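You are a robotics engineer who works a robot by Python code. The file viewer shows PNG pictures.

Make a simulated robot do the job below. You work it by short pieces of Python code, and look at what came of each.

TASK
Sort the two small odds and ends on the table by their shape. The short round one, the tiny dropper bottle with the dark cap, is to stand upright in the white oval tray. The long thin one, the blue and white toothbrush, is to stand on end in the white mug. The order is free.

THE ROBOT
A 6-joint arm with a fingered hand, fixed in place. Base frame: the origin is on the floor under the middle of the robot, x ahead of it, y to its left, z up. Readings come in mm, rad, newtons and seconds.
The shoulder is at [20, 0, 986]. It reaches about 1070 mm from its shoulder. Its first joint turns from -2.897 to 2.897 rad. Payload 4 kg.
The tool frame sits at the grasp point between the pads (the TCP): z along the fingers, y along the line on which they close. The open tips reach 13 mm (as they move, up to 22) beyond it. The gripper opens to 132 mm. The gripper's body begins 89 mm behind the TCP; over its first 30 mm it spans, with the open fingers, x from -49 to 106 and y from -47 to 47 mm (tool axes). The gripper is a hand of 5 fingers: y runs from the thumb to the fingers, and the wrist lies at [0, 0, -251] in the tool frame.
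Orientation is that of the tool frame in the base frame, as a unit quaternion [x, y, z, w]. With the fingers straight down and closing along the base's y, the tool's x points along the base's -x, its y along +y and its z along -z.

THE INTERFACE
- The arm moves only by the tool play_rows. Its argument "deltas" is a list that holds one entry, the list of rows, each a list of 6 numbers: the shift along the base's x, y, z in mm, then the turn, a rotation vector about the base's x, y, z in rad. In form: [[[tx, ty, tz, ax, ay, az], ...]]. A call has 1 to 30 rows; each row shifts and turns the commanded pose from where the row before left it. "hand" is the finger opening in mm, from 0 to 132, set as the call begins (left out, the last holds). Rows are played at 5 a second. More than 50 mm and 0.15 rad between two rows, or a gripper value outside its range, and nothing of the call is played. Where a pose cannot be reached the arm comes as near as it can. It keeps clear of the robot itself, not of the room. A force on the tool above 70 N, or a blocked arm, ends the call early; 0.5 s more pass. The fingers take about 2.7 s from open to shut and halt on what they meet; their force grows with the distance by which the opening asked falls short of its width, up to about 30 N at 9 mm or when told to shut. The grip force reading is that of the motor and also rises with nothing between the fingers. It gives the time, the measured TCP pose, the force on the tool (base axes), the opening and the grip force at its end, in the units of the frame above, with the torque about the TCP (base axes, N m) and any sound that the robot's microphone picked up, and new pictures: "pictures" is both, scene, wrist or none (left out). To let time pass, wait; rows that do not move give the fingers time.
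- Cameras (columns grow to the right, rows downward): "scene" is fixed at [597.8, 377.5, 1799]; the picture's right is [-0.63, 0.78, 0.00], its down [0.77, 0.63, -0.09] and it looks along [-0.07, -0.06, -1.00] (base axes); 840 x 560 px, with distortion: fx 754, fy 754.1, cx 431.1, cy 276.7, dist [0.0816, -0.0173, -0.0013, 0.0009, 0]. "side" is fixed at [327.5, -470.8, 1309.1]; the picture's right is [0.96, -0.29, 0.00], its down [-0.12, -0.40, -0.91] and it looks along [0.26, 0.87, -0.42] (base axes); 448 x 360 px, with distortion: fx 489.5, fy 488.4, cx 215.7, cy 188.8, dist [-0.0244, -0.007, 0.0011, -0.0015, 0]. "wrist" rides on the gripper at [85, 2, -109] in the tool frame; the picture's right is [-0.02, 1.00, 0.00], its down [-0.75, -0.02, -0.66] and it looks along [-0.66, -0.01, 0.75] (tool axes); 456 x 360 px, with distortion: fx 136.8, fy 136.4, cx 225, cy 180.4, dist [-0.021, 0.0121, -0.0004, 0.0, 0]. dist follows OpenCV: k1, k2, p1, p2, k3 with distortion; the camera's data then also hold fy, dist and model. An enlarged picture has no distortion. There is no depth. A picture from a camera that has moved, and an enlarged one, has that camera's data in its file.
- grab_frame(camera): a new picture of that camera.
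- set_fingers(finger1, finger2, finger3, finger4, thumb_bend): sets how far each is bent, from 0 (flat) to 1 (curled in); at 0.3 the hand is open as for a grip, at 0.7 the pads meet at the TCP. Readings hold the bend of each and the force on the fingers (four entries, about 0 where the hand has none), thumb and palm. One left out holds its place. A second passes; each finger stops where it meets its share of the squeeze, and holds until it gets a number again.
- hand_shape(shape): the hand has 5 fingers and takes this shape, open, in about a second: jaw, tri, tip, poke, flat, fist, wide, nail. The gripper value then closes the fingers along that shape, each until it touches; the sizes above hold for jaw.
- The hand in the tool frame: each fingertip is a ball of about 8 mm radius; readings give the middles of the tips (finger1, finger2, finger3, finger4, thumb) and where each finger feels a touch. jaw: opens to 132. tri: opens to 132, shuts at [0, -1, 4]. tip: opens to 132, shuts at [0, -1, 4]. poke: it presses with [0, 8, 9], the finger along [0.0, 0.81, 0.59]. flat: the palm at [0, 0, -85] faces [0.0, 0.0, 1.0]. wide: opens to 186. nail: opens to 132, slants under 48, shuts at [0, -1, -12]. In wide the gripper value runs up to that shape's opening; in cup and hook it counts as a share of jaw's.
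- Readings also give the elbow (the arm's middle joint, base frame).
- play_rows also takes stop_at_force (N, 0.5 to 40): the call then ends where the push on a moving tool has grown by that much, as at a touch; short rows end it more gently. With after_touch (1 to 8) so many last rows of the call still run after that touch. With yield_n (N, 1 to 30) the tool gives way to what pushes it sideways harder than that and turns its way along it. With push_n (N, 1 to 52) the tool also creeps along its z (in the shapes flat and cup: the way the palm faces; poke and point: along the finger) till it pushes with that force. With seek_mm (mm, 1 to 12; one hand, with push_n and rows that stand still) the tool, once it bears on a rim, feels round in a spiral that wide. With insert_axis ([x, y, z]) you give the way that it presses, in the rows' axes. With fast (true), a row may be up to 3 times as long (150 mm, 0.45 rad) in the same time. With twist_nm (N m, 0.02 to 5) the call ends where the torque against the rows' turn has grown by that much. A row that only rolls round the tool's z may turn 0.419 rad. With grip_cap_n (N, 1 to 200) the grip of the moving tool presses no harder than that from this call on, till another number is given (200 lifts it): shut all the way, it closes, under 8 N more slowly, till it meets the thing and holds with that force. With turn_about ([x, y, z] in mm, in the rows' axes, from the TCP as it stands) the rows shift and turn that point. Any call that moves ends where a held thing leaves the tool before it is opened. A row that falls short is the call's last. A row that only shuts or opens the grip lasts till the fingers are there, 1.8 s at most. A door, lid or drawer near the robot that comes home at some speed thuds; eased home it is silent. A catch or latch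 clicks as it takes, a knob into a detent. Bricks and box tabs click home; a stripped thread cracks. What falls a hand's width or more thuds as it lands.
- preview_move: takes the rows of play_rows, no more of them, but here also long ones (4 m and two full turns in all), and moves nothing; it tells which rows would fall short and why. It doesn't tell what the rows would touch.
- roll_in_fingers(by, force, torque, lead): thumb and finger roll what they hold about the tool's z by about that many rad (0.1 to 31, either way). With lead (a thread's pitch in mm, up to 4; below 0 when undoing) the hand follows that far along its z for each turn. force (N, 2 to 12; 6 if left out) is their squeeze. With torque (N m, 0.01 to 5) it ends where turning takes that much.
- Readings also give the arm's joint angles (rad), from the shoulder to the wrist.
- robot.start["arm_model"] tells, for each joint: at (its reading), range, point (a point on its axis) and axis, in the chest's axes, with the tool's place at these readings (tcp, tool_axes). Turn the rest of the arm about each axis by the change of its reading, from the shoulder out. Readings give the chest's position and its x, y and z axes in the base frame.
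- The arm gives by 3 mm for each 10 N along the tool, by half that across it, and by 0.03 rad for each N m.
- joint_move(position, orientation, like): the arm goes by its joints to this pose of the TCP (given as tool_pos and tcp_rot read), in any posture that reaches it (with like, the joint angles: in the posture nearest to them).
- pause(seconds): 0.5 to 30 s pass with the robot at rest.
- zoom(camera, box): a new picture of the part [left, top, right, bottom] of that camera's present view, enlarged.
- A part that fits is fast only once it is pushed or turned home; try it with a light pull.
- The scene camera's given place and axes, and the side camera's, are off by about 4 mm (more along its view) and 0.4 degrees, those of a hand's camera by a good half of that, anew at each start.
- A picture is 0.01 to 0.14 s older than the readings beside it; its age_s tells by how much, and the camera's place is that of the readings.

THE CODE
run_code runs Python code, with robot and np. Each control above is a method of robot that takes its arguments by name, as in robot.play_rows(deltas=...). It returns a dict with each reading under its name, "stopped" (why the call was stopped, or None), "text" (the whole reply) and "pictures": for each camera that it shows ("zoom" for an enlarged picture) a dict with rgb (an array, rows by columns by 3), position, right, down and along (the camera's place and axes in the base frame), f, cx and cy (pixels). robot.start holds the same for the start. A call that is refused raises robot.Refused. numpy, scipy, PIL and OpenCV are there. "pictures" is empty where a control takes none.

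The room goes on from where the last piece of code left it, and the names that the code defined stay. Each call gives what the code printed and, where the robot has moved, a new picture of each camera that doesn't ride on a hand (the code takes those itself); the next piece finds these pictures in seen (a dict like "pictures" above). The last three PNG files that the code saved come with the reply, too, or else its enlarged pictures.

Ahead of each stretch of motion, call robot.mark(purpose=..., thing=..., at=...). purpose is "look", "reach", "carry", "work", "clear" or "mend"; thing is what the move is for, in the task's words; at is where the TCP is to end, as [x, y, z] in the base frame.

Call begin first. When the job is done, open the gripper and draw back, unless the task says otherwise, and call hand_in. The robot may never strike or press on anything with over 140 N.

Request:
begin()

```text
The code runs in /workdir/runs/start0.
clock: 0.0
tool_pos: [532.1, 125.0, 1134.0]
tcp_rot: [-0.001, 1.0, 0.0, 0.0]
contact_force: [-0.7, -0.1, -0.4]
wrist_torque: [-0.01, -0.04, 0.01]
width: 131.5
gripper_force: 0.0
shape: jaw
bend: [0.3, 0.3, 0.3, 0.3, 0.3]
finger forces: [0.0, 0.0, 0.0, 0.1, 0.0, 0.1]
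fingertips: [[35.1, 73.9, 4.6], [11.7, 74.3, 4.6], [-12.3, 73.5, 5.0], [-34.3, 73.7, 5.3], [0.4, -75.9, 2.9]]
joint angles: [-0.239, 0.29, 0.0, 1.461, 0.0, 1.391, -1.332]
elbow: [183.5, 38.4, 1410.1]
chest position: [-0.9, 0.4, 984.2]
chest axes: [[1.0, 0.0, 0.0], [0.0, 1.0, 0.0], [0.0, 0.0, 1.0]]
at 0 s; pictures: scene, side
```

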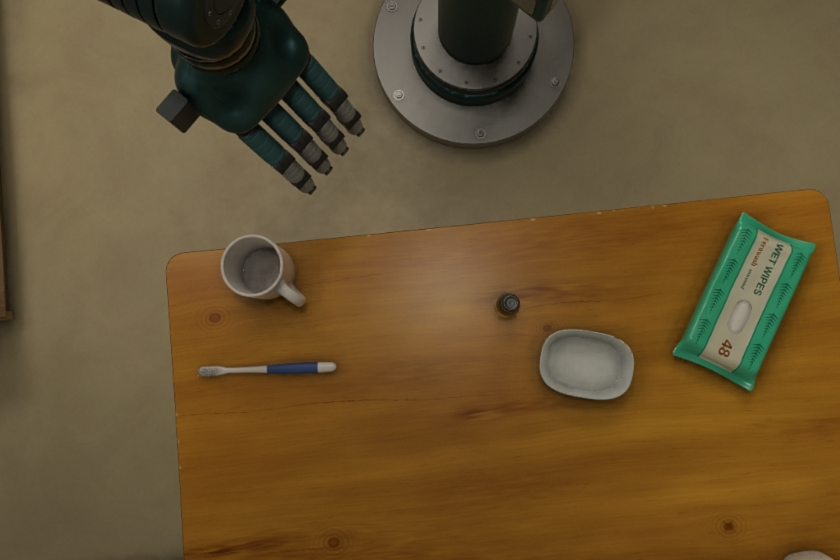

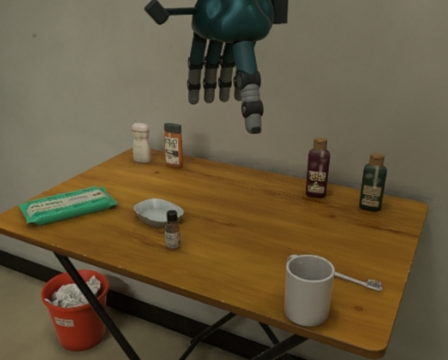

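```python
from PIL import Image
import cv2, json
print(robot.start.keys())
print(robot.start["arm_model"])
for k,v in robot.start['pictures'].items():
    print(k,{a:(b if a!='rgb' else b.shape) for a,b in v.items()})
def Z(cam,box,name):
    r=robot.zoom(camera=cam,box=box)
    p=r['pictures']['zoom']
    Image.fromarray(p['rgb']).save(name+'.png')
    print(name,{a:(b if a!='rgb' else b.shape) for a,b in p.items()})
    return p
z1=Z('scene',[180,220,360,400],'z1')
z2=Z('scene',[480,270,650,420],'z2')
z3=Z('side',[120,180,210,260],'z3')
```

```text
dict_keys(['stopped', 'text', 'clock', 'tool_pos', 'tcp_rot', 'contact_force', 'wrist_torque', 'width', 'gripper_force', 'shape', 'bend', 'finger forces', 'fingertips', 'joint angles', 'elbow', 'chest position', 'chest axes', 'pictures', 'arm_model'])
{'at': [-0.23894, 0.29025, 0.0, 1.46014, -0.00087, 1.39138, -1.33116], 'range': [[-2.86234, 2.86234], [-1.46608, 2.05949], [0.0, 0.0], [0.03491, 2.56563], [-1.46608, 1.46608], [-2.00713, 2.00713], [-3.00197, 3.00197]], 'point': [[20.0, 0.0, -176.1], [20.0, 0.0, 0.0], [57.9, 9.2, 130.7], [184.0, 39.9, 424.2], [452.2, 105.3, 415.1], [532.5, 124.9, 400.0], [532.5, 124.9, 330.0]], 'axis': [[0.0, 0.0, -1.0], [-0.2366, 0.9716, 0.0], [0.0, 0.0, 0.0], [-0.2366, 0.9716, 0.0], [-0.1736, -0.0423, -0.9839], [-0.2375, 0.9714, 0.0002], [-0.0002, 0.0001, -1.0]], 'slides': [False, False, False, False, False, False, False], 'tcp': [532.5, 124.9, 148.7], 'tool_axes': [[-1.0, -0.0001, 0.0002], [-0.0001, 1.0, 0.0001], [-0.0002, 0.0001, -1.0]]}
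scene {'position': array([ 597.8,  377.5, 1799. ]), 'right': array([-0.6284,  0.7779,  0.    ]), 'down': array([ 0.7748,  0.6258, -0.0899]), 'along': array([-0.0699, -0.0565, -0.996 ]), 'f': 754.0, 'cx': 431.1, 'cy': 276.7, 'fy': 754.1, 'dist': array([ 0.0816, -0.0173, -0.0013,  0.0009,  0.    ]), 'model': 'radial', 'age_s': 0.067, 'rgb': (560, 840, 3)}
wrist {'position': array([ 446.8,  125.6, 1243.6]), 'right': array([ 2.180e-02,  9.998e-01, -3.000e-04]), 'down': array([ 0.7531, -0.0162,  0.6577]), 'along': array([ 0.6576, -0.0147, -0.7533]), 'f': 136.8, 'cx': 225.0, 'cy': 180.4, 'fy': 136.4, 'dist': array([-0.021 ,  0.0121, -0.0004,  0.    ,  0.    ]), 'model': 'radial', 'age_s': 0.026, 'rgb': (360, 456, 3)}
side {'position': array([ 327.5, -470.8, 1309.1]), 'right': array([ 0.9569, -0.2905,  0.    ]), 'down': array([-0.1226, -0.4039, -0.9065]), 'along': array([ 0.2634,  0.8674, -0.4221]), 'f': 489.5, 'cx': 215.7, 'cy': 188.8, 'fy': 488.4, 'dist': array([-0.0244, -0.007 ,  0.0011, -0.0015,  0.    ]), 'model': 'radial', 'age_s': 0.127, 'rgb': (360, 448, 3)}
z1 {'position': array([ 597.8,  377.5, 1799. ]), 'right': array([-0.6284,  0.7779,  0.    ]), 'down': array([ 0.7748,  0.6258, -0.0899]), 'along': array([-0.0699, -0.0565, -0.996 ]), 'f': 2369.0, 'cx': 922.8, 'cy': 177.7, 'age_s': 0.067, 'rgb': (564, 840, 3)}
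z2 {'position': array([ 597.8,  377.5, 1799. ]), 'right': array([-0.6284,  0.7779,  0.    ]), 'down': array([ 0.7748,  0.6258, -0.0899]), 'along': array([-0.0699, -0.0565, -0.996 ]), 'f': 2844.1, 'cx': -81.9, 'cy': 25.3, 'age_s': 0.067, 'rgb': (564, 840, 3)}
z3 {'position': array([ 327.5, -470.8, 1309.1]), 'right': array([ 0.9569, -0.2905,  0.    ]), 'down': array([-0.1226, -0.4039, -0.9065]), 'along': array([ 0.2634,  0.8674, -0.4221]), 'f': 2186.6, 'cx': 450.3, 'cy': 39.4, 'age_s': 0.127, 'rgb': (358, 448, 3)}
at 0 s; pictures: z1.png, z2.png, z3.png
```

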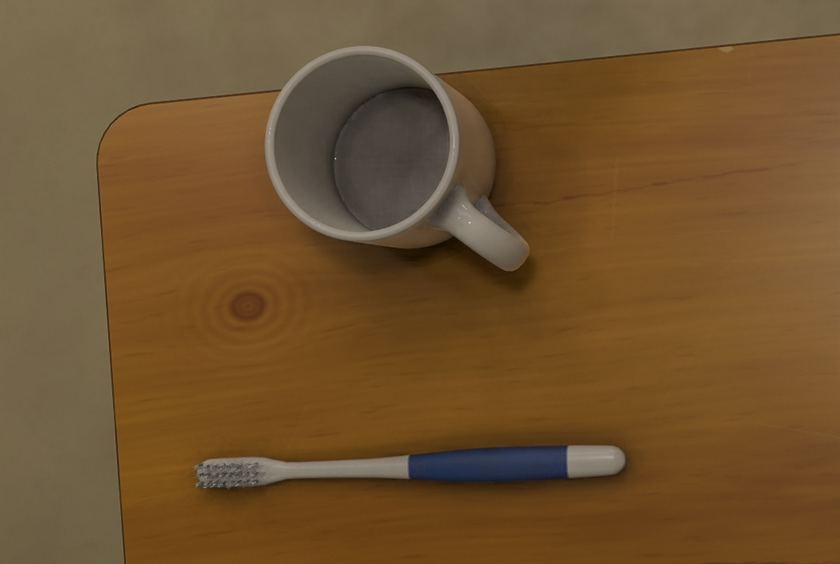

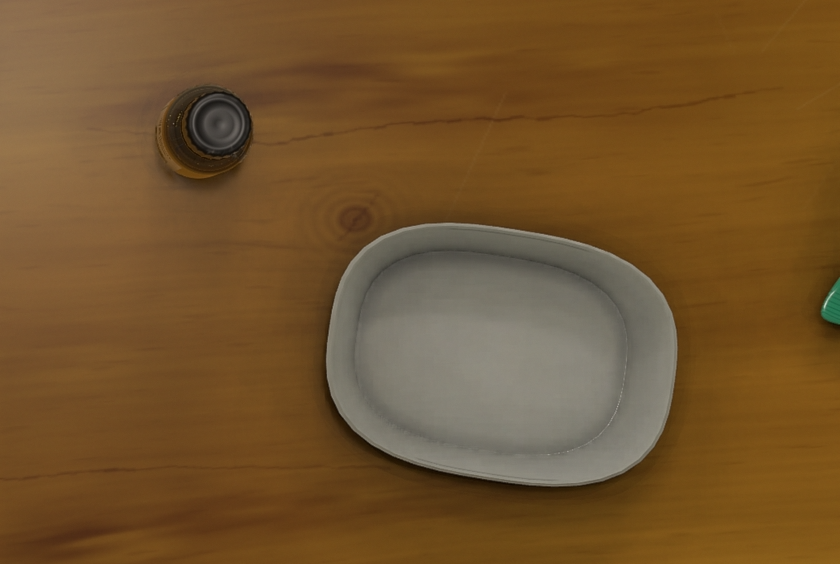

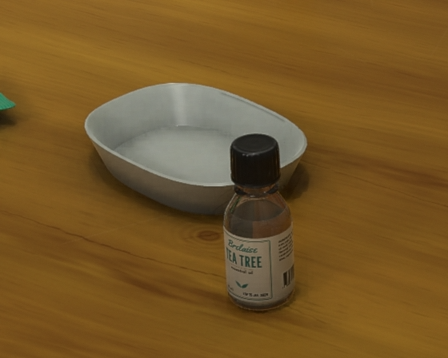

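```python
z4=Z('side',[275,240,395,335],'z4')
z5=Z('side',[330,260,392,305],'z5')
w0=robot.grab_frame(camera='wrist')['pictures']['wrist']
Image.fromarray(w0['rgb']).resize((912,720),Image.LANCZOS).save('w0.png')
```

```text
z4 {'position': array([ 327.5, -470.8, 1309.1]), 'right': array([ 0.9569, -0.2905,  0.    ]), 'down': array([-0.1226, -0.4039, -0.9065]), 'along': array([ 0.2634,  0.8674, -0.4221]), 'f': 1809.3, 'cx': -219.5, 'cy': -188.1, 'age_s': 0.127, 'rgb': (358, 448, 3)}
z5 {'position': array([ 327.5, -470.8, 1309.1]), 'right': array([ 0.9569, -0.2905,  0.    ]), 'down': array([-0.1226, -0.4039, -0.9065]), 'along': array([ 0.2634,  0.8674, -0.4221]), 'f': 3492.4, 'cx': -817.6, 'cy': -493.2, 'age_s': 0.127, 'rgb': (358, 448, 3)}
at 0 s; pictures: z4.png, z5.png, w0.png
```

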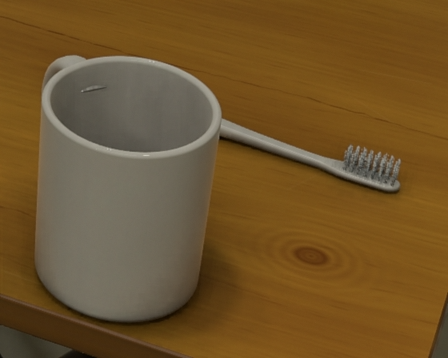

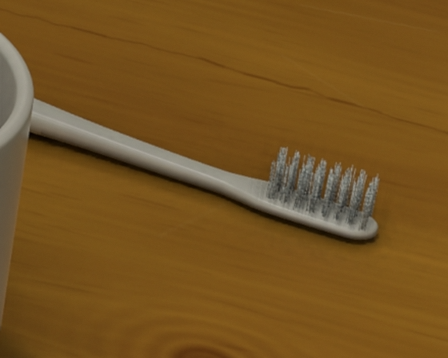

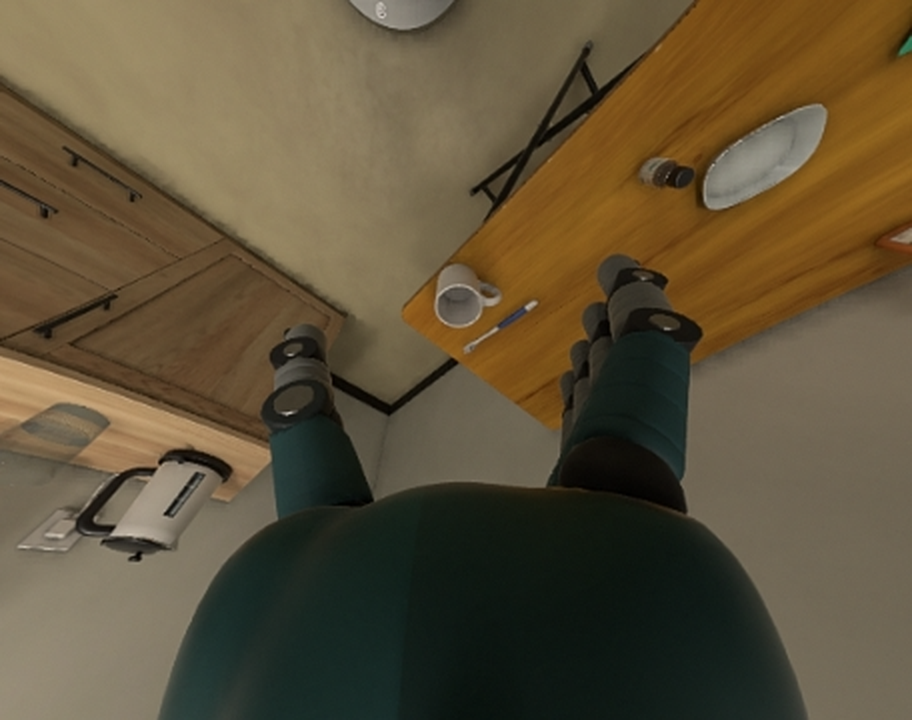

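```python
def ray(p,u,v):
    if 'dist' in p:
        K=np.array([[p['f'],0,p['cx']],[0,p['fy'],p['cy']],[0,0,1.]])
        x,y=cv2.undistortPoints(np.array([[[u,v]]],float),K,np.array(p['dist'],float))[0,0]
    else:
        x=(u-p['cx'])/p['f']; y=(v-p['cy'])/p['f']
    d=np.array(p['along'])+x*np.array(p['right'])+y*np.array(p['down'])
    return np.array(p['position'],float),d/np.linalg.norm(d)
def tri(*obs):
    A=np.zeros((3,3));b=np.zeros(3);R=[ray(*o) for o in obs]
    for o,d in R:
        M=np.eye(3)-np.outer(d,d);A+=M;b+=M@o
    X=np.linalg.solve(A,b)
    return X.round(1),[round(float(np.linalg.norm(np.cross(X-o,d))),1) for o,d in R]
def onz(p,u,v,z):
    o,d=ray(p,u,v);return (o+d*(z-o[2])/d[2]).round(1)
def proj(p,X):
    X=np.array(X,float)-p['position']
    x=X@p['right']/(X@p['along']);y=X@p['down']/(X@p['along'])
    if 'dist' in p:
        k1,k2,p1,p2,k3=p['dist'];r2=x*x+y*y;s=1+k1*r2+k2*r2*r2
        x,y=x*s+2*p1*x*y+p2*(r2+2*x*x),y*s+p1*(r2+2*y*y)+2*p2*x*y
        return np.array([p['f']*x+p['cx'],p['fy']*y+p['cy']])
    return np.array([p['f']*x+p['cx'],p['f']*y+p['cy']])
print('knot1',tri((z1,247,305),(z4,311,256)))
print('knot2',tri((z2,354,218),(z3,208,235)))
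print('cap top',tri((z2,219,122),(z3,254,144)))
print('mug rim',tri((z1,362,144),(z4,132,106)))
print('brush head tip',tri((z1,195,476),(z5,378,229)))
print('bristle top',tri((z1,228,474),(z5,327,166)))
print('tray rim',tri((z2,502,354),(z3,196,134)))
S0=robot.start['pictures']['scene'];D0=robot.start['pictures']['side']
z6=Z('wrist',[205,120,285,190],'z6')
z7=Z('wrist',[310,40,430,120],'z7')
z8=Z('scene',[190,345,345,395],'z8')
```

```text
knot1 (array([762. , 118.4, 754.3]), [7.3, 7.3])
knot2 (array([484.3, 485.9, 753.1]), [5.4, 5.4])
cap top (array([497.1, 421.5, 835.4]), [5.6, 5.6])
mug rim (array([669. , 135.6, 846.8]), [6.9, 6.9])
brush head tip (array([832.2, 149.9, 757.1]), [6.8, 6.8])
bristle top (array([821.3, 162.5, 770.3]), [8.4, 8.4])
tray rim (array([492.1, 554.5, 775.4]), [5.7, 5.7])
z6 {'position': array([ 446.8,  125.6, 1243.6]), 'right': array([ 2.180e-02,  9.998e-01, -3.000e-04]), 'down': array([ 0.7531, -0.0162,  0.6577]), 'along': array([ 0.6576, -0.0147, -0.7533]), 'f': 697.0, 'cx': 125.2, 'cy': 310.4, 'age_s': 0.026, 'rgb': (360, 456, 3)}
z7 {'position': array([ 446.8,  125.6, 1243.6]), 'right': array([ 2.180e-02,  9.998e-01, -3.000e-04]), 'down': array([ 0.7531, -0.0162,  0.6577]), 'along': array([ 0.6576, -0.0147, -0.7533]), 'f': 537.7, 'cx': -335.7, 'cy': 574.2, 'age_s': 0.026, 'rgb': (360, 456, 3)}
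z8 {'position': array([ 597.8,  377.5, 1799. ]), 'right': array([-0.6284,  0.7779,  0.    ]), 'down': array([ 0.7748,  0.6258, -0.0899]), 'along': array([-0.0699, -0.0565, -0.996 ]), 'f': 4130.7, 'cx': 1310.8, 'cy': -227.3, 'age_s': 0.067, 'rgb': (564, 840, 3)}
at 0 s; pictures: z6.png, z7.png, z8.png
```

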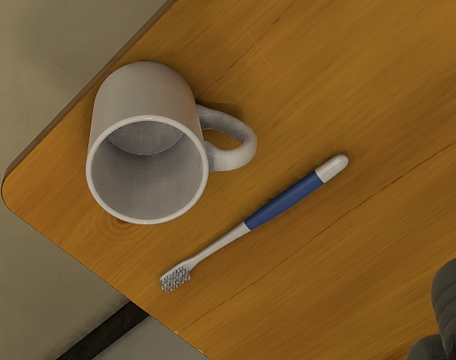

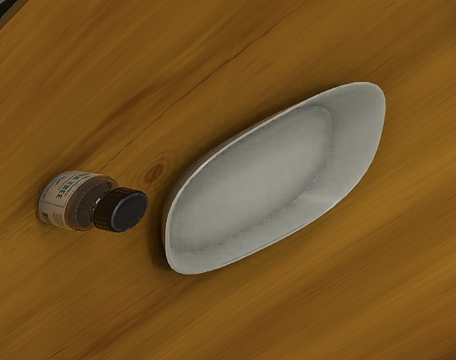

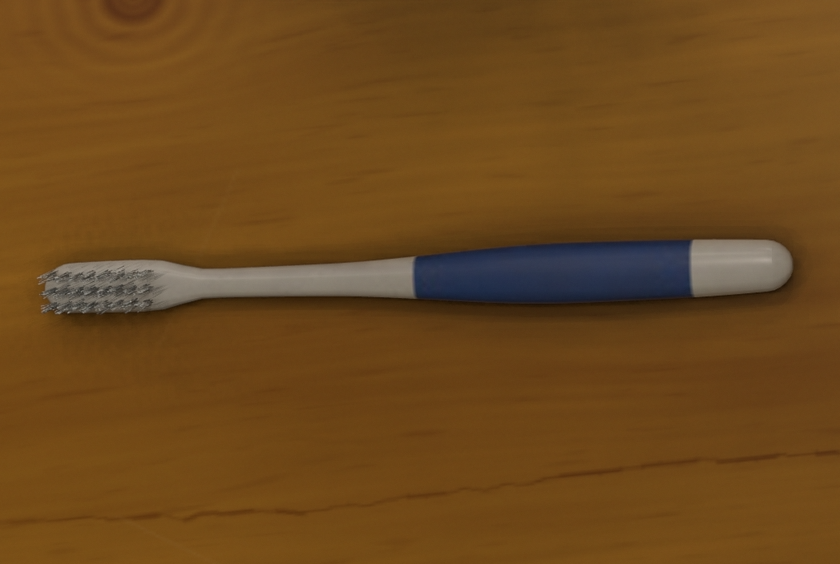

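```python
from scipy.spatial.transform import Rotation as Rot
st=robot.start
R0=Rot.from_quat(st['tcp_rot']);P0=np.array(st['tool_pos'])
tips=[P0+R0.apply(t) for t in st['fingertips']]
print(tips)
z9=Z('scene',[270,90,390,210],'z9')
z10=Z('side',[175,60,280,145],'z10')
for nm,p in (('z9',z9),('z10',z10)):
    im=p['rgb'].copy()
    s=1 if nm=='z9' else 2
    im=cv2.resize(im,None,fx=s,fy=s,interpolation=cv2.INTER_CUBIC)
    for t in tips:
        u=(proj(p,t)+.5)*s-.5; r=8*p['f']/((t-p['position'])@p['along'])*s
        print(nm,u,r)
        cv2.circle(im,(int(u[0]),int(u[1])),int(r),(255,0,0),1)
    Image.fromarray(im).save(nm+'.png')
```

```text
[array([ 496.85227035,  198.82965227, 1129.4       ]), array([ 520.25142355,  199.27645142, 1129.4       ]), array([ 544.25297555,  198.52445298, 1129.        ]), array([ 566.25253155,  198.76845253, 1128.7       ]), array([ 531.85180065,   49.0993518 , 1131.1       ])]
z9 {'position': array([ 597.8,  377.5, 1799. ]), 'right': array([-0.6284,  0.7779,  0.    ]), 'down': array([ 0.7748,  0.6258, -0.0899]), 'along': array([-0.0699, -0.0565, -0.996 ]), 'f': 3567.1, 'cx': 896.3, 'cy': 878.0, 'age_s': 0.067, 'rgb': (564, 840, 3)}
z10 {'position': array([ 327.5, -470.8, 1309.1]), 'right': array([ 0.9569, -0.2905,  0.    ]), 'down': array([-0.1226, -0.4039, -0.9065]), 'along': array([ 0.2634,  0.8674, -0.4221]), 'f': 2048.5, 'cx': 173.9, 'cy': 542.0, 'age_s': 0.127, 'rgb': (358, 448, 3)}
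z9 [502.33321257 201.00529072] 41.71603270540303
z9 [426.33034968 295.58647978] 41.817560631784644
z9 [343.4309501  389.63642949] 41.89348945340673
z9 [270.88001778 479.10432231] 41.97067809070007
z9 [-212.70978024 -140.55955808] 41.45423854922074
z10 [158.58410643 334.80230848] 46.73636026549456
z10 [289.18521983 324.09182373] 46.30383030361309
z10 [422.7683959  317.24547443] 45.92502459999497
z10 [541.54894509 309.41814593] 45.533736405469504
z10 [662.77695015 563.94120676] 56.51806616572095
at 0 s; pictures: z9.png, z10.png
```

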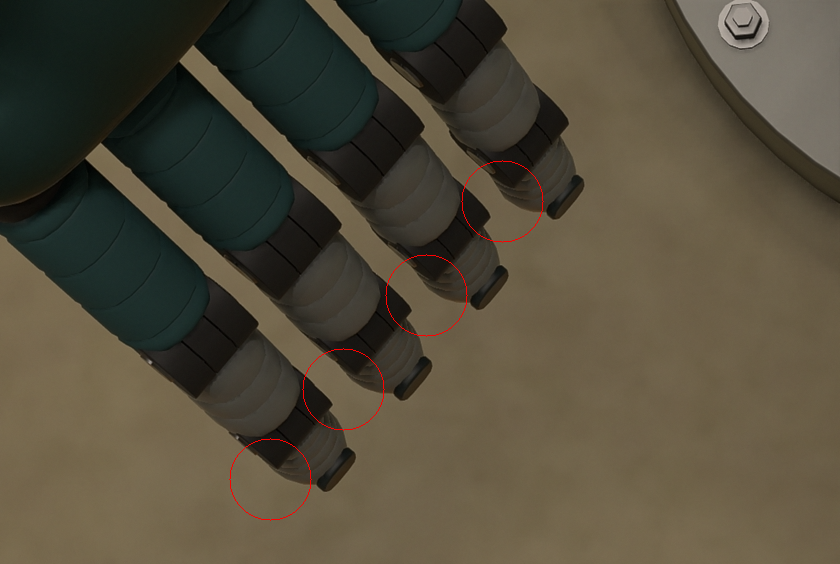

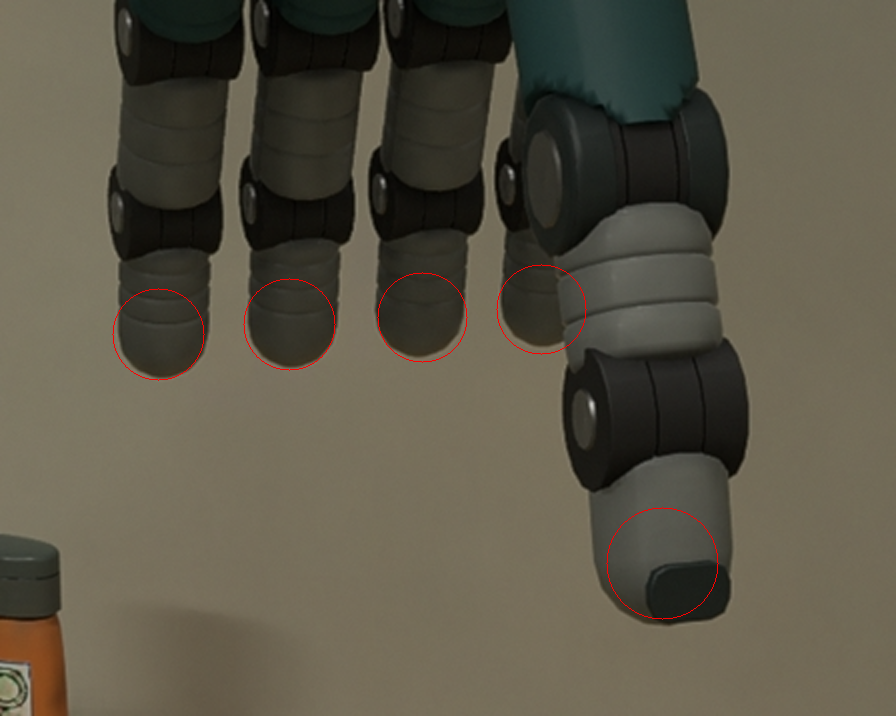

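```python
from scipy.optimize import least_squares
def corr(p,c):
    q=dict(p);R=Rot.from_rotvec(c[3:6])
    q['position']=np.array(p['position'])+c[:3]
    for k in('right','down','along'):q[k]=R.apply(np.array(p[k],float))
    return q
h=lambda u,v:((u+.5)/2-.5,(v+.5)/2-.5)
pts={
'knot1':[('s',z1,247,305,1.5),('d',z4,311,256,1.5),('w',z6,121,223,3)],
'knot2':[('s',z2,354,218,1.5),('d',z3,208,235,1.5),('w',z7,154,173,1.5)],
'cap':[('s',z2,219,122,1.5),('d',z3,254,144,1.5),('w',z7,129,212,1.5)],
'mug':[('s',z1,362,144,1.5),('d',z4,132,106,2),('w',z6,147,169,1.5)],
'butt':[('s',z8,793,265,3),('w',z6,347,158,1.5)],
'bf':[('s',z8,415,278,2),('w',z6,246,225,1)],
'bb':[('s',z8,692,268,2),('w',z6,320,176,1)],
'bris':[('s',z8,97,289,4),('d',z5,327,166,4),('w',z6,174,282,2)],
}
known=[('s',z9,tips[0],535,174,5),('s',z9,tips[1],459,265,5),('s',z9,tips[2],383,356,5),('s',z9,tips[3],307,447,5),
('d',z10,tips[0],*h(163,332),2),('d',z10,tips[1],*h(292,322),2),('d',z10,tips[2],*h(421,312),2),('d',z10,tips[4],*h(662,556),3)]
names=list(pts)
def unpack(x):
    return {'s':x[0:6],'d':x[6:12],'w':x[12:18]},{n:x[18+3*i:21+3*i] for i,n in enumerate(names)}
def res(x):
    C,X=unpack(x);r=[]
    for n in names:
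        for c,p,u,v,s in pts[n]: r+=list((proj(corr(p,C[c]),X[n])-[u,v])/s)
    for c,p,T,u,v,s in known: r+=list((proj(corr(p,C[c]),T)-[u,v])/s)
    for c,(a,b) in {'s':(4,.006),'d':(4,.006),'w':(2,.004)}.items():
        r+=list(C[c][:3]/a)+list(C[c][3:]/b)
    r.append((X['knot1'][2]-X['knot2'][2])/0.5)
    return np.array(r)
x0=np.r_[np.zeros(18),np.concatenate([tri(*[(p,u,v) for c,p,u,v,s in pts[n]])[0] for n in names])]
sol=least_squares(res,x0,x_scale='jac');C,X=unpack(sol.x)
np.set_printoptions(suppress=True,precision=3)
print(C);print(res(sol.x).round(1))
cov=np.linalg.inv(sol.jac.T@sol.jac);sd=np.sqrt(np.diag(cov))
for i,n in enumerate(names):print(n,X[n].round(1),sd[18+3*i:21+3*i].round(1))
```

```text
{'s': array([ 3.381,  1.681,  4.316, -0.003, -0.008,  0.003]), 'd': array([-1.01 ,  1.455, -1.799,  0.002,  0.003, -0.003]), 'w': array([-0.369,  0.347,  0.875,  0.001,  0.002,  0.004])}
[-0.3  0.1  0.4 -0.2  0.8 -2.5  0.4 -0.3  0.8 -0.1 -0.  -0.1 -0.2  0.2
  0.  -0.   0.2 -0.4  0.3 -0.1 -0.7  0.5 -0.3  1.3 -0.3  0.   0.3 -0.2
 -0.1 -0.   0.2 -0.1  0.5 -0.  -0.6  0.5 -1.1  0.2 -1.   0.3  0.5  0.
  0.4 -0.5  0.5  0.1 -0.8  0.6  0.   0.1 -0.9 -0.2 -0.5 -0.5  0.7  0.2
  0.9  0.2  0.8  0.4  1.1 -0.5 -1.3  0.4 -0.3  0.4 -0.4  0.3  0.4 -0.4
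 -0.2  0.2  0.4  0.3  0.4  0.9  0.1]
knot1 [769.3 119.  752.2] [1.8 1.5 2.5]
knot2 [489.9 486.2 752.2] [1.4 2.3 2.5]
cap [502.4 421.8 834.3] [1.1 1.8 2. ]
mug [674.8 136.  844.6] [1.3 1.2 2. ]
butt [715.  293.9 758.9] [1.7 1.7 3.7]
bf [777.9 221.9 756.4] [1.9 1.5 3.4]
bb [731.4 275.  758.8] [1.7 1.6 3.3]
bris [828.9 163.  767.9] [2.  1.7 2.8]
at 0 s; pictures: none, as the robot has not moved
```

```python
cs=lambda p:corr(p,C['s']);cd=lambda p:corr(p,C['d']);cw=lambda p:corr(p,C['w'])
ZT=752
print('mug rim',[onz(cs(z1),u,v,845) for u,v in[(265,144),(459,144),(362,46),(362,243)]])
print('mug inner',[onz(cs(z1),u,v,845) for u,v in[(274,144),(450,144),(362,55),(362,233)]])
print('mug handle',onz(cs(z1),520,262,825))
print('tray rim',[onz(cs(z2),u,v,774) for u,v in[(327,345),(677,365),(515,229),(490,480)]])
print('tray floor',[onz(cs(z2),u,v,756) for u,v in[(356,340),(627,365),(500,254),(485,450)]])
print('tray',tri((cs(z2),502,354),(cd(z3),196,134)))
print('brush',[onz(cs(z8),u,v,758) for u,v in[(45,288),(200,283),(415,278),(550,272),(692,268),(793,265)]])
for u,a,b in[(300,266,296),(415,257,299),(550,243,303),(692,240,297),(760,240,293)]:
    print(u,np.linalg.norm(onz(cs(z8),u,a,758)-onz(cs(z8),u,b,758)))
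zb=Z('side',[150,203,196,255],'zb')
zc=Z('scene',[485,282,531,328],'zc')
zd=Z('wrist',[228,142,275,182],'zd')
```

```text
mug rim [array([699.9, 105.2, 845. ]), array([650.1, 166.7, 845. ]), array([644.3, 110. , 845. ]), array([705.8, 162.1, 845. ])]
mug inner [array([697.6, 108.1, 845. ]), array([652.4, 163.8, 845. ]), array([647.1, 112.4, 845. ]), array([702.7, 159.4, 845. ])]
mug handle [672.7 213.5 825. ]
tray rim [array([534.4, 504.6, 774. ]), array([460.9, 606.4, 774. ]), array([459.1, 531.4, 774. ]), array([535.3, 579.6, 774. ])]
tray floor [array([525.1, 513.9, 756. ]), array([469.9, 596.3, 756. ]), array([467.3, 535.4, 756. ]), array([526.8, 575.1, 756. ])]
tray (array([497.6, 555.2, 774.3]), [0.2, 0.2])
brush [array([838.4, 151.3, 758. ]), array([812.8, 180.9, 758. ]), array([777.6, 222.2, 758. ]), array([755. , 247.6, 758. ]), array([731.7, 274.7, 758. ]), array([715.1, 294. , 758. ])]
300 7.516648189186406
415 10.435037134576946
550 15.044600360262143
692 14.263590010933495
760 13.213629327327164
zb {'position': array([ 327.5, -470.8, 1309.1]), 'right': array([ 0.957, -0.29 ,  0.   ]), 'down': array([-0.123, -0.404, -0.906]), 'along': array([ 0.263,  0.867, -0.422]), 'f': 3370.2, 'cx': 517.8, 'cy': -98.3, 'age_s': 0.127, 'rgb': (358, 448, 3)}
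zc {'position': array([ 597.8,  377.5, 1799. ]), 'right': array([-0.628,  0.778,  0.   ]), 'down': array([ 0.775,  0.626, -0.09 ]), 'along': array([-0.07 , -0.057, -0.996]), 'f': 9254.4, 'cx': -522.5, 'cy': -64.8, 'age_s': 0.067, 'rgb': (564, 840, 3)}
zd {'position': array([ 446.8,  125.6, 1243.6]), 'right': array([ 0.022,  1.   , -0.   ]), 'down': array([ 0.753, -0.016,  0.658]), 'along': array([ 0.658, -0.015, -0.753]), 'f': 1221.2, 'cx': -9.6, 'cy': 345.0, 'age_s': 0.026, 'rgb': (360, 456, 3)}
at 0 s; pictures: zb.png, zc.png, zd.png
```

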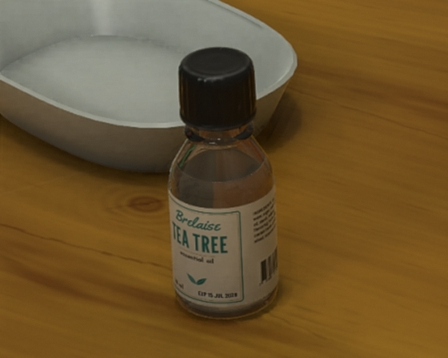

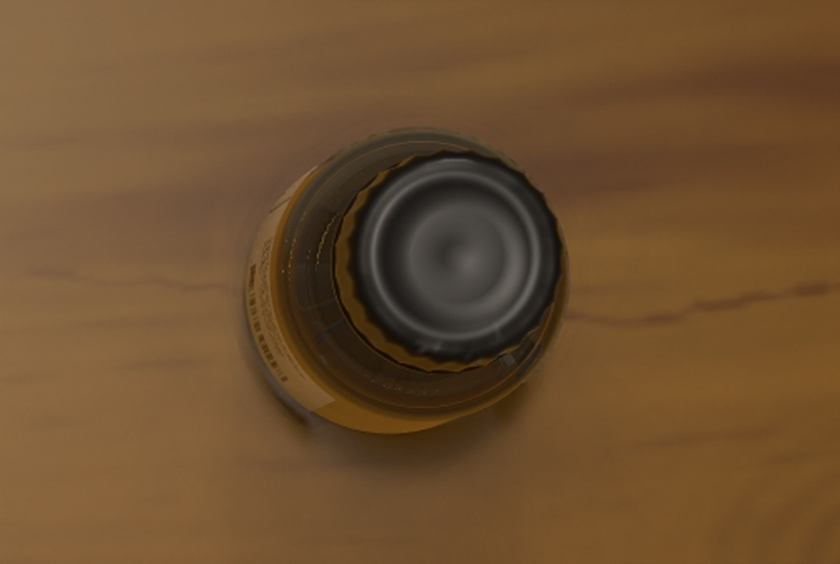

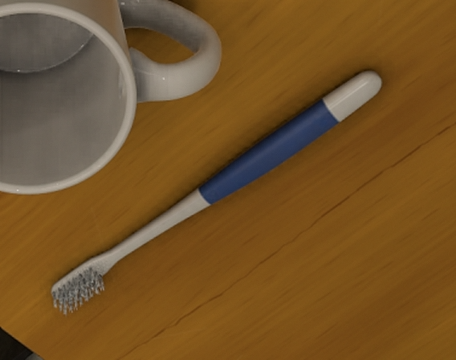

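```python
for z in (752,770,790,800,810,816,834): print(z,proj(cd(zb),[502.4,421.8,z]).round(0))
print('table edge',onz(cs(S0),200,251,752),onz(cs(S0),400,231,752),onz(cs(S0),172,330,752))
last=robot.start
def pose(): return np.array(last['tool_pos'],float),Rot.from_quat(last['tcp_rot'])
def frame(x,z):
    z=np.array(z,float);z/=np.linalg.norm(z);x=np.array(x,float);x-=z*(x@z);x/=np.linalg.norm(x)
    return Rot.from_matrix(np.c_[x,np.cross(z,x),z])
def rows_from(P,Rs):
    return [list(map(float,np.r_[P[i+1]-P[i],(Rs[i+1]*Rs[i].inv()).as_rotvec()])) for i in range(len(P)-1)]
def bez(ctrl,t):
    c=[np.array(a,float) for a in ctrl]
    while len(c)>1:c=[(1-t)*a+t*b for a,b in zip(c[:-1],c[1:])]
    return c[0]
def path(ctrl,Ra,Rb,n,rspan=(0,1),ease=True):
    ts=np.linspace(0,1,n+1)
    s=0.35*ts+0.65*(3*ts**2-2*ts**3) if ease else ts
    P=[bez(ctrl,t) for t in s];rv=(Rb*Ra.inv()).as_rotvec()
    q=np.clip((s-rspan[0])/(rspan[1]-rspan[0]),0,1)
    Rs=[Rot.from_rotvec(rv*k)*Ra for k in q]
    rows=rows_from(P,Rs);a=np.array(rows)
    print('max step',np.linalg.norm(a[:,:3],axis=1).max().round(1),np.linalg.norm(a[:,3:],axis=1).max().round(3))
    return rows
def show(r):
    for k in('stopped','clock','tool_pos','tcp_rot','contact_force','wrist_torque','width','gripper_force','finger forces','fingertips','joint angles'):
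        if k in r: print(k,r[k])
def play(rows,**kw):
    global last
    last=robot.play_rows(deltas=[rows],**kw);print(last['text']);return last
Rdown=frame([-1,0,0],[0,0,-1])
u=np.array([838.4-715.1,151.3-294.0,0]);u/=np.linalg.norm(u)
Rbr=frame(-u,[0,0,-1])
G=np.array([715.1,294,760])+112*u;print('G',G)
def hz(az,el):
    a,e=np.radians([az,el]);z=np.array([np.cos(a)*np.cos(e),np.sin(a)*np.cos(e),-np.sin(e)])
    return frame([0,0,-1],z)
p,R=pose()
for az in (0,20,40):
    P=[p,np.array([502,422,880.]),np.array([502,422,792.]),np.array([497,555,830.]),np.array([497,555,900.]),G+[0,0,120],G,G+[0,0,150],np.array([690,140,1000.]),np.array([690,140,865.])]
    Rs=[R,Rdown,Rdown,Rdown,Rdown,Rbr,Rbr,Rbr,hz(az,15),hz(az,15)]
    print(az,robot.preview_move(deltas=[rows_from(P,Rs)])['text'])
```

```text
752 [226. 296.]
770 [224. 247.]
790 [221. 190.]
800 [220. 162.]
810 [219. 133.]
816 [218. 116.]
834 [216.  64.]
table edge [711.6  43.1 752. ] [513.6 241.8 752. ] [819.3  84.9 752. ]
G [788.326 209.253 760.   ]
0 every row is in reach
fingertips at the last pose, as now bent (base frame): [[686.0, 214.0, 830.0], [692.0, 214.0, 852.0], [698.0, 214.0, 876.0], [704.0, 214.0, 898.0], [693.0, 64.0, 864.0]]
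20 every row is in reach
fingertips at the last pose, as now bent (base frame): [[661.0, 208.0, 830.0], [667.0, 210.0, 852.0], [673.0, 212.0, 876.0], [678.0, 214.0, 898.0], [719.0, 69.0, 864.0]]
40 every row is in reach
fingertips at the last pose, as now bent (base frame): [[640.0, 194.0, 830.0], [644.0, 198.0, 852.0], [649.0, 202.0, 876.0], [654.0, 206.0, 898.0], [741.0, 84.0, 864.0]]
at 0 s; pictures: scene, side
```

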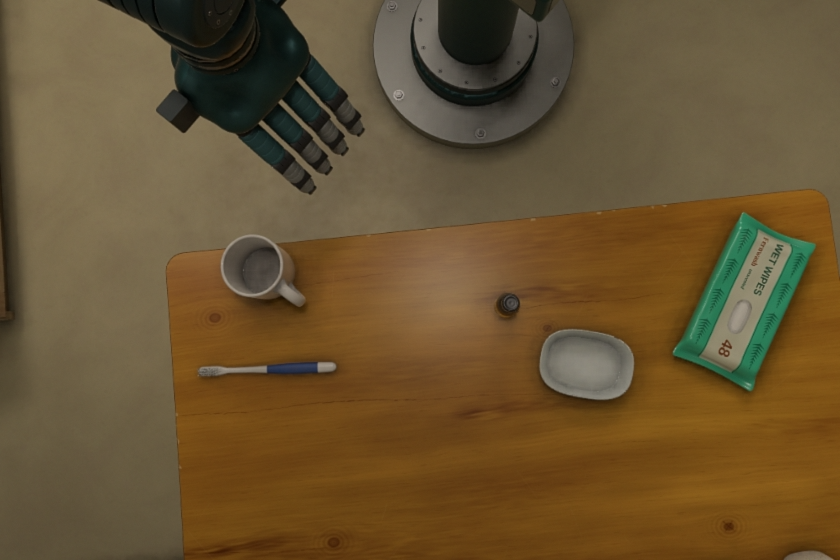

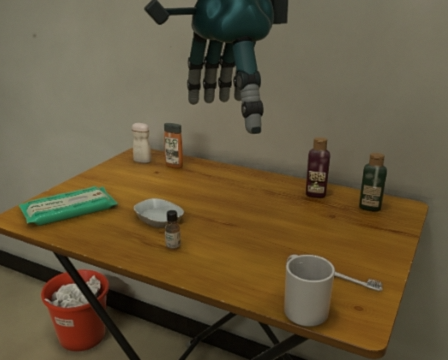

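```python
robot.mark(purpose='reach',thing='dropper bottle',at=[502,422,790])
last=robot.hand_shape(shape='tri');print(last['text'])
p,R=pose()
rows=path([p,[510,360,1080],[502.4,421.8,980],[502.4,421.8,865]],R,Rdown,14)
play(rows,hand=72)
w1=robot.grab_frame(camera='wrist')['pictures']['wrist']
Image.fromarray(w1['rgb']).resize((912,720),Image.LANCZOS).save('w1.png')
za=Z('side',[120,140,230,260],'za')
zw=Z('wrist',[150,80,300,210],'zw')
```

```text
clock: 0.9
tool_pos: [532.1, 125.0, 1134.0]
tcp_rot: [-0.001, 1.0, 0.0, 0.0]
contact_force: [0.2, -0.2, 0.4]
wrist_torque: [-0.01, 0.0, 0.02]
width: 131.6
gripper_force: 0.1
shape: tri
bend: [0.04, 0.3, 0.3, 0.04, 0.28]
finger forces: [0.0, 0.0, 0.1, 0.0, 0.0, 0.0]
fingertips: [[35.2, 99.8, -8.7], [11.7, 74.3, 4.6], [-12.3, 73.5, 5.0], [-34.9, 98.7, -9.3], [0.4, -75.9, 2.9]]
joint angles: [-0.239, 0.29, 0.0, 1.461, -0.002, 1.391, -1.332]
elbow: [183.5, 38.4, 1410.1]
chest position: [-0.9, 0.4, 984.2]
chest axes: [[1.0, 0.0, 0.0], [0.0, 1.0, 0.0], [0.0, 0.0, 1.0]]
max step 43.4 0.0
clock: 4.1
tool_pos: [504.2, 421.2, 865.6]
tcp_rot: [-0.001, 1.0, 0.0, -0.001]
contact_force: [-0.4, -0.4, -0.2]
wrist_torque: [-0.03, 0.01, 0.01]
width: 71.4
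gripper_force: 0.1
shape: tri
bend: [0.01, 0.48, 0.48, 0.01, 0.48]
finger forces: [0.0, 0.0, 0.0, 0.1, 0.0, 0.1]
fingertips: [[35.6, 103.6, -12.3], [11.8, 44.7, 4.6], [-12.5, 44.7, 4.8], [-34.9, 102.5, -12.1], [0.3, -46.6, 2.6]]
joint angles: [-0.717, 0.726, 0.0, 1.489, 0.0, 0.927, -0.853]
elbow: [272.6, 218.1, 1297.5]
joints allow a turn about the tool's z of: [3.84, -2.094]
chest position: [-0.9, 0.4, 984.2]
chest axes: [[1.0, 0.0, 0.0], [0.0, 1.0, 0.0], [0.0, 0.0, 1.0]]
za {'position': array([ 327.5, -470.8, 1309.1]), 'right': array([ 0.957, -0.29 ,  0.   ]), 'down': array([-0.123, -0.404, -0.906]), 'along': array([ 0.263,  0.867, -0.422]), 'f': 1457.8, 'cx': 345.2, 'cy': 145.7, 'age_s': 0.121, 'rgb': (358, 448, 3)}
zw {'position': array([417.8, 423.9, 974.4]), 'right': array([ 0.019,  1.   , -0.003]), 'down': array([ 0.753, -0.013,  0.658]), 'along': array([ 0.657, -0.015, -0.753]), 'f': 374.4, 'cx': 227.9, 'cy': 277.8, 'age_s': 0.02, 'rgb': (360, 456, 3)}
at 4 s; pictures: scene, side, w1.png, za.png, zw.png
```

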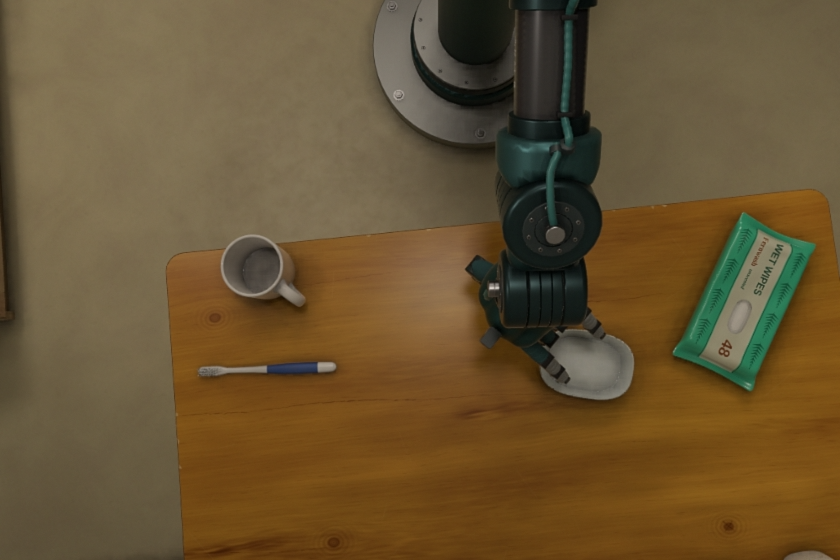

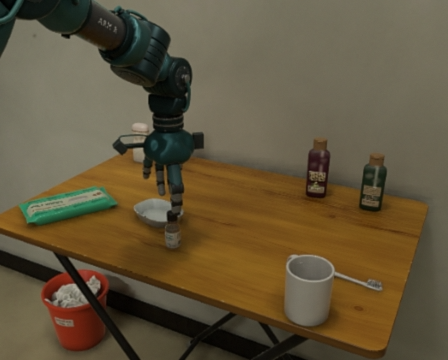

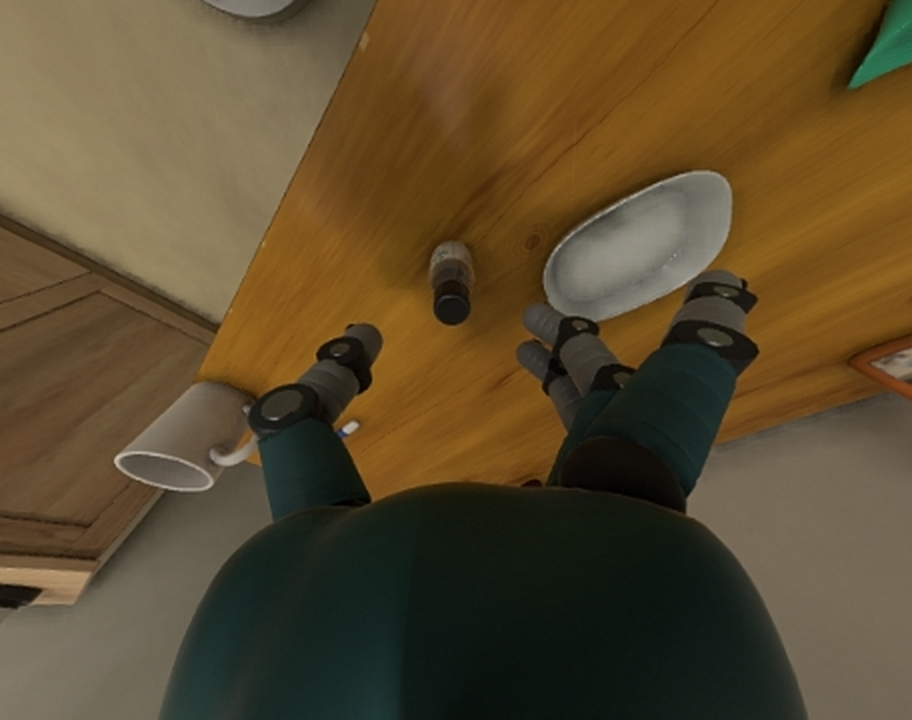

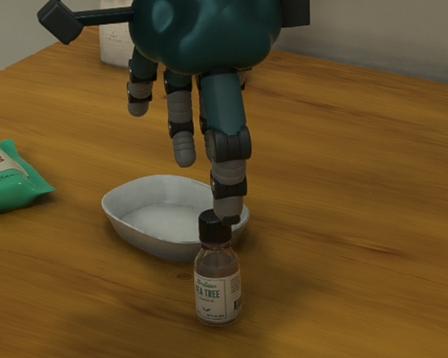

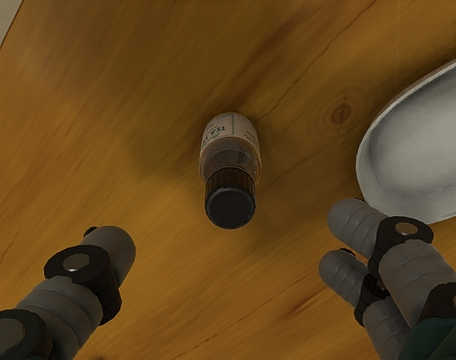

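```python
print('cap pred',proj(cw(zw),X['cap']),'knot',proj(cw(zw),X['knot2']))
print(onz(cw(zw),230.5,208,834.3),onz(cw(zw),340,115,752.2))
print(tri((cw(zw),230.5,208),(cd(zb),216,64),(cs(zc),458,256)))
print(tri((cw(zw),340,115),(cd(z3),208,235),(cs(z2),354,218)))
p,R=pose()
for t in last['fingertips']:
    T=p+R.apply(t);print(T.round(1),proj(cw(zw),T).round(0),proj(cd(za),T).round(0))
```

```text
cap pred [225.851 212.1  ] knot [338.229 116.979]
[500.3 423.8 834.3] [488.8 487.  752.2]
(array([502.3, 423.2, 832.6]), [1.1, 0.8, 0.8])
(array([489.6, 486.7, 751.7]), [0.7, 0.2, 0.8])
[468.4 524.7 878. ] [587. 184.] [137. 108.]
[492.3 465.9 861. ] [347. 225.] [186. 157.]
[516.6 465.9 860.8] [336. 276.] [219. 153.]
[538.9 523.8 877.6] [478. 343.] [230.  98.]
[504.  374.6 863. ] [101. 257.] [230. 208.]
at 4 s; pictures: none, as the robot has not moved
```

```python
p,R=pose()
T=np.array([502.0,424.0,790.])
cmd=np.array([502.4,421.8,865.])
rows=path([cmd,T+[0,0,30],T],Rdown,Rdown,6)+[[0]*6]
play(rows,hand=60)
```

```text
max step 16.8 0.0
clock: 5.9
tool_pos: [501.8, 423.0, 790.9]
tcp_rot: [-0.001, 1.0, 0.0, 0.0]
contact_force: [0.4, 0.3, -0.3]
wrist_torque: [0.03, -0.02, -0.04]
width: 60.2
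gripper_force: 0.1
shape: tri
bend: [0.02, 0.52, 0.52, 0.02, 0.52]
finger forces: [0.0, 0.0, 0.0, 0.1, 0.0, 0.1]
fingertips: [[34.9, 100.5, -10.7], [12.1, 38.1, 5.4], [-12.2, 38.0, 4.4], [-35.5, 100.4, -10.9], [-0.2, -40.3, 2.8]]
joint angles: [-0.719, 0.822, 0.0, 1.534, 0.0, 0.785, -0.852]
elbow: [290.8, 241.4, 1266.5]
joints allow a turn about the tool's z of: [3.84, -2.094]
chest position: [-0.9, 0.4, 984.2]
chest axes: [[1.0, 0.0, 0.0], [0.0, 1.0, 0.0], [0.0, 0.0, 1.0]]
at 6 s; pictures: scene, side
```

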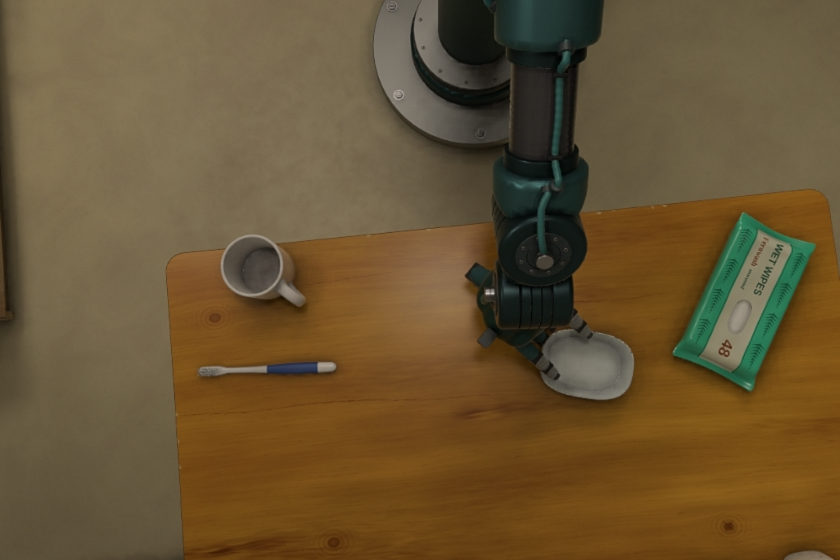

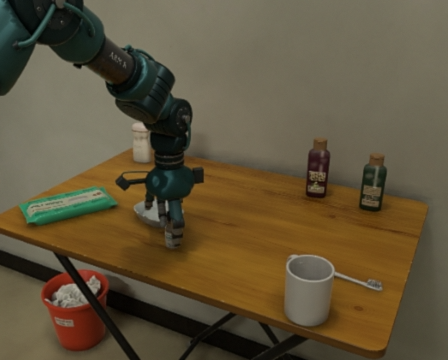

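```python
play([[0]*6],hand=0,grip_cap_n=10)
za=Z('side',[135,190,215,260],'za')
zw=Z('wrist',[160,120,290,230],'zw')
```

```text
clock: 8.5
tool_pos: [501.8, 423.0, 790.8]
tcp_rot: [-0.001, 1.0, 0.0, 0.0]
contact_force: [-0.8, 0.1, 0.0]
mean force: [0.14, 0.1, 0.1]
wrist_torque: [-0.02, 0.01, -0.02]
width: 23.2
gripper_force: 10.1
shape: tri
bend: [0.14, 0.63, 0.63, 0.17, 0.63]
finger forces: [0.0, 4.1, 4.5, 0.0, 8.7, 0.1]
fingertips: [[34.8, 90.2, -1.5], [12.6, 18.6, 4.8], [-12.4, 19.0, 4.6], [-34.5, 88.2, -1.4], [0.5, -21.5, 3.0]]
touch: [-, [8.6, 13.6, 4.6], [-8.6, 13.9, 4.9], -, [0.7, -13.8, 2.7]]
joint angles: [-0.719, 0.822, 0.0, 1.534, 0.0, 0.785, -0.852]
elbow: [290.8, 241.4, 1266.5]
joints allow a turn about the tool's z of: [3.84, -2.094]
chest position: [-0.9, 0.4, 984.2]
chest axes: [[1.0, 0.0, 0.0], [0.0, 1.0, 0.0], [0.0, 0.0, 1.0]]
za {'position': array([ 327.5, -470.8, 1309.1]), 'right': array([ 0.957, -0.29 ,  0.   ]), 'down': array([-0.123, -0.404, -0.906]), 'along': array([ 0.263,  0.867, -0.422]), 'f': 2499.8, 'cx': 431.6, 'cy': -6.3, 'age_s': 0.089, 'rgb': (358, 448, 3)}
zw {'position': array([416.7, 424.6, 899. ]), 'right': array([ 0.02 ,  1.   , -0.001]), 'down': array([ 0.753, -0.015,  0.657]), 'along': array([ 0.657, -0.013, -0.753]), 'f': 443.1, 'cx': 227.9, 'cy': 197.2, 'age_s': 0.022, 'rgb': (360, 456, 3)}
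at 8 s; pictures: scene, side, za.png, zw.png
```

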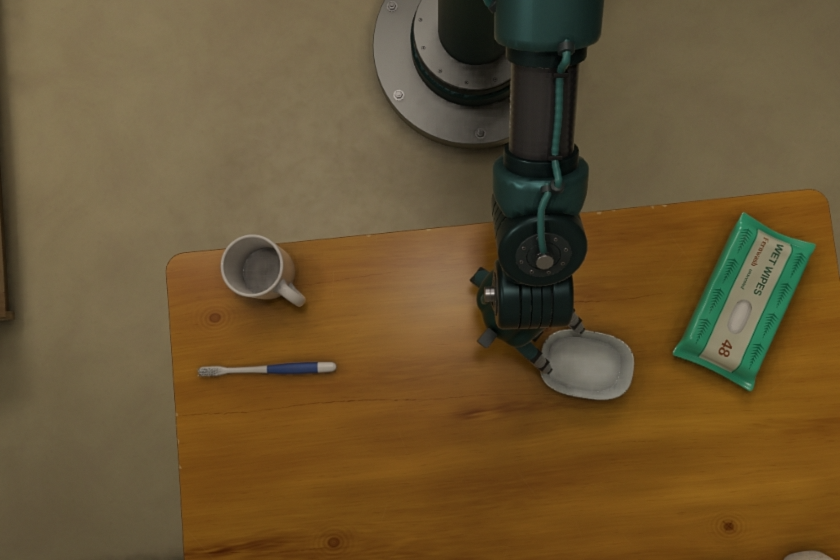

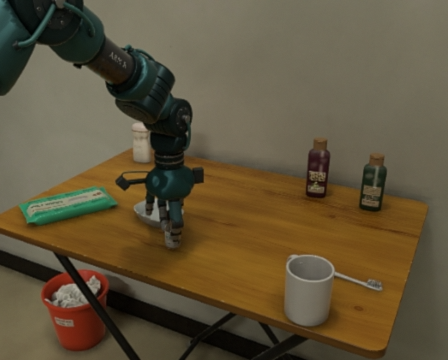

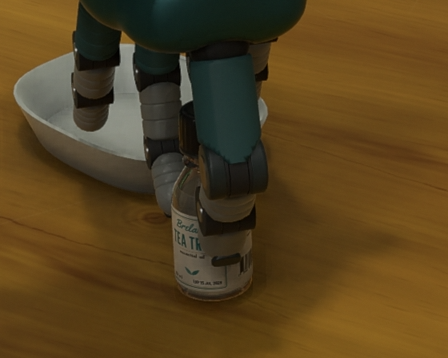

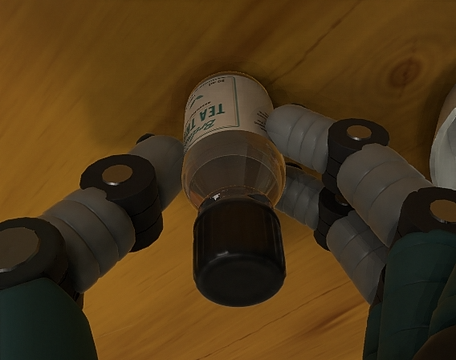

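```python
robot.mark(purpose='carry',thing='dropper bottle',at=[497.5,555,795])
p,R=pose()
T=np.array([497.5,555.5,804.])
cmd=np.array([502.0,424.0,790.])
rows=path([cmd,cmd+[0,0,85],T+[0,0,75],T],Rdown,Rdown,12)
play(rows)
za=Z('side',[120,160,200,240],'za')
zw=Z('wrist',[140,90,310,230],'zw')
```

```text
max step 21.7 0.0
clock: 11.3
tool_pos: [497.3, 555.8, 805.4]
tcp_rot: [-0.001, 1.0, 0.0, 0.0]
contact_force: [-0.1, 0.4, -0.4]
wrist_torque: [-0.06, -0.01, 0.0]
width: 23.2
gripper_force: 10.1
shape: tri
bend: [0.15, 0.64, 0.63, 0.26, 0.63]
finger forces: [0.0, 4.2, 4.7, 0.0, 8.5, 0.0]
fingertips: [[34.8, 87.8, -0.2], [12.6, 18.6, 4.8], [-12.4, 19.0, 4.6], [-34.1, 78.1, 4.0], [0.5, -21.5, 3.0]]
touch: [-, [9.4, 13.7, 5.6], [-9.3, 14.6, 5.5], -, [-0.3, -13.5, 3.5]]
joint angles: [-0.862, 0.995, 0.0, 1.1, 0.0, 1.049, -0.71]
elbow: [284.1, 308.5, 1201.7]
joints allow a turn about the tool's z of: [3.665, -2.269]
chest position: [-0.9, 0.4, 984.2]
chest axes: [[1.0, 0.0, 0.0], [0.0, 1.0, 0.0], [0.0, 0.0, 1.0]]
za {'position': array([ 327.5, -470.8, 1309.1]), 'right': array([ 0.957, -0.29 ,  0.   ]), 'down': array([-0.123, -0.404, -0.906]), 'along': array([ 0.263,  0.867, -0.422]), 'f': 2189.0, 'cx': 473.0, 'cy': 128.9, 'age_s': 0.084, 'rgb': (358, 448, 3)}
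zw {'position': array([411.1, 558.8, 913.5]), 'right': array([ 0.02 ,  1.   , -0.001]), 'down': array([ 0.753, -0.015,  0.658]), 'along': array([ 0.658, -0.014, -0.753]), 'f': 347.5, 'cx': 227.9, 'cy': 232.1, 'age_s': 0.017, 'rgb': (360, 456, 3)}
at 11 s; pictures: scene, side, za.png, zw.png
```

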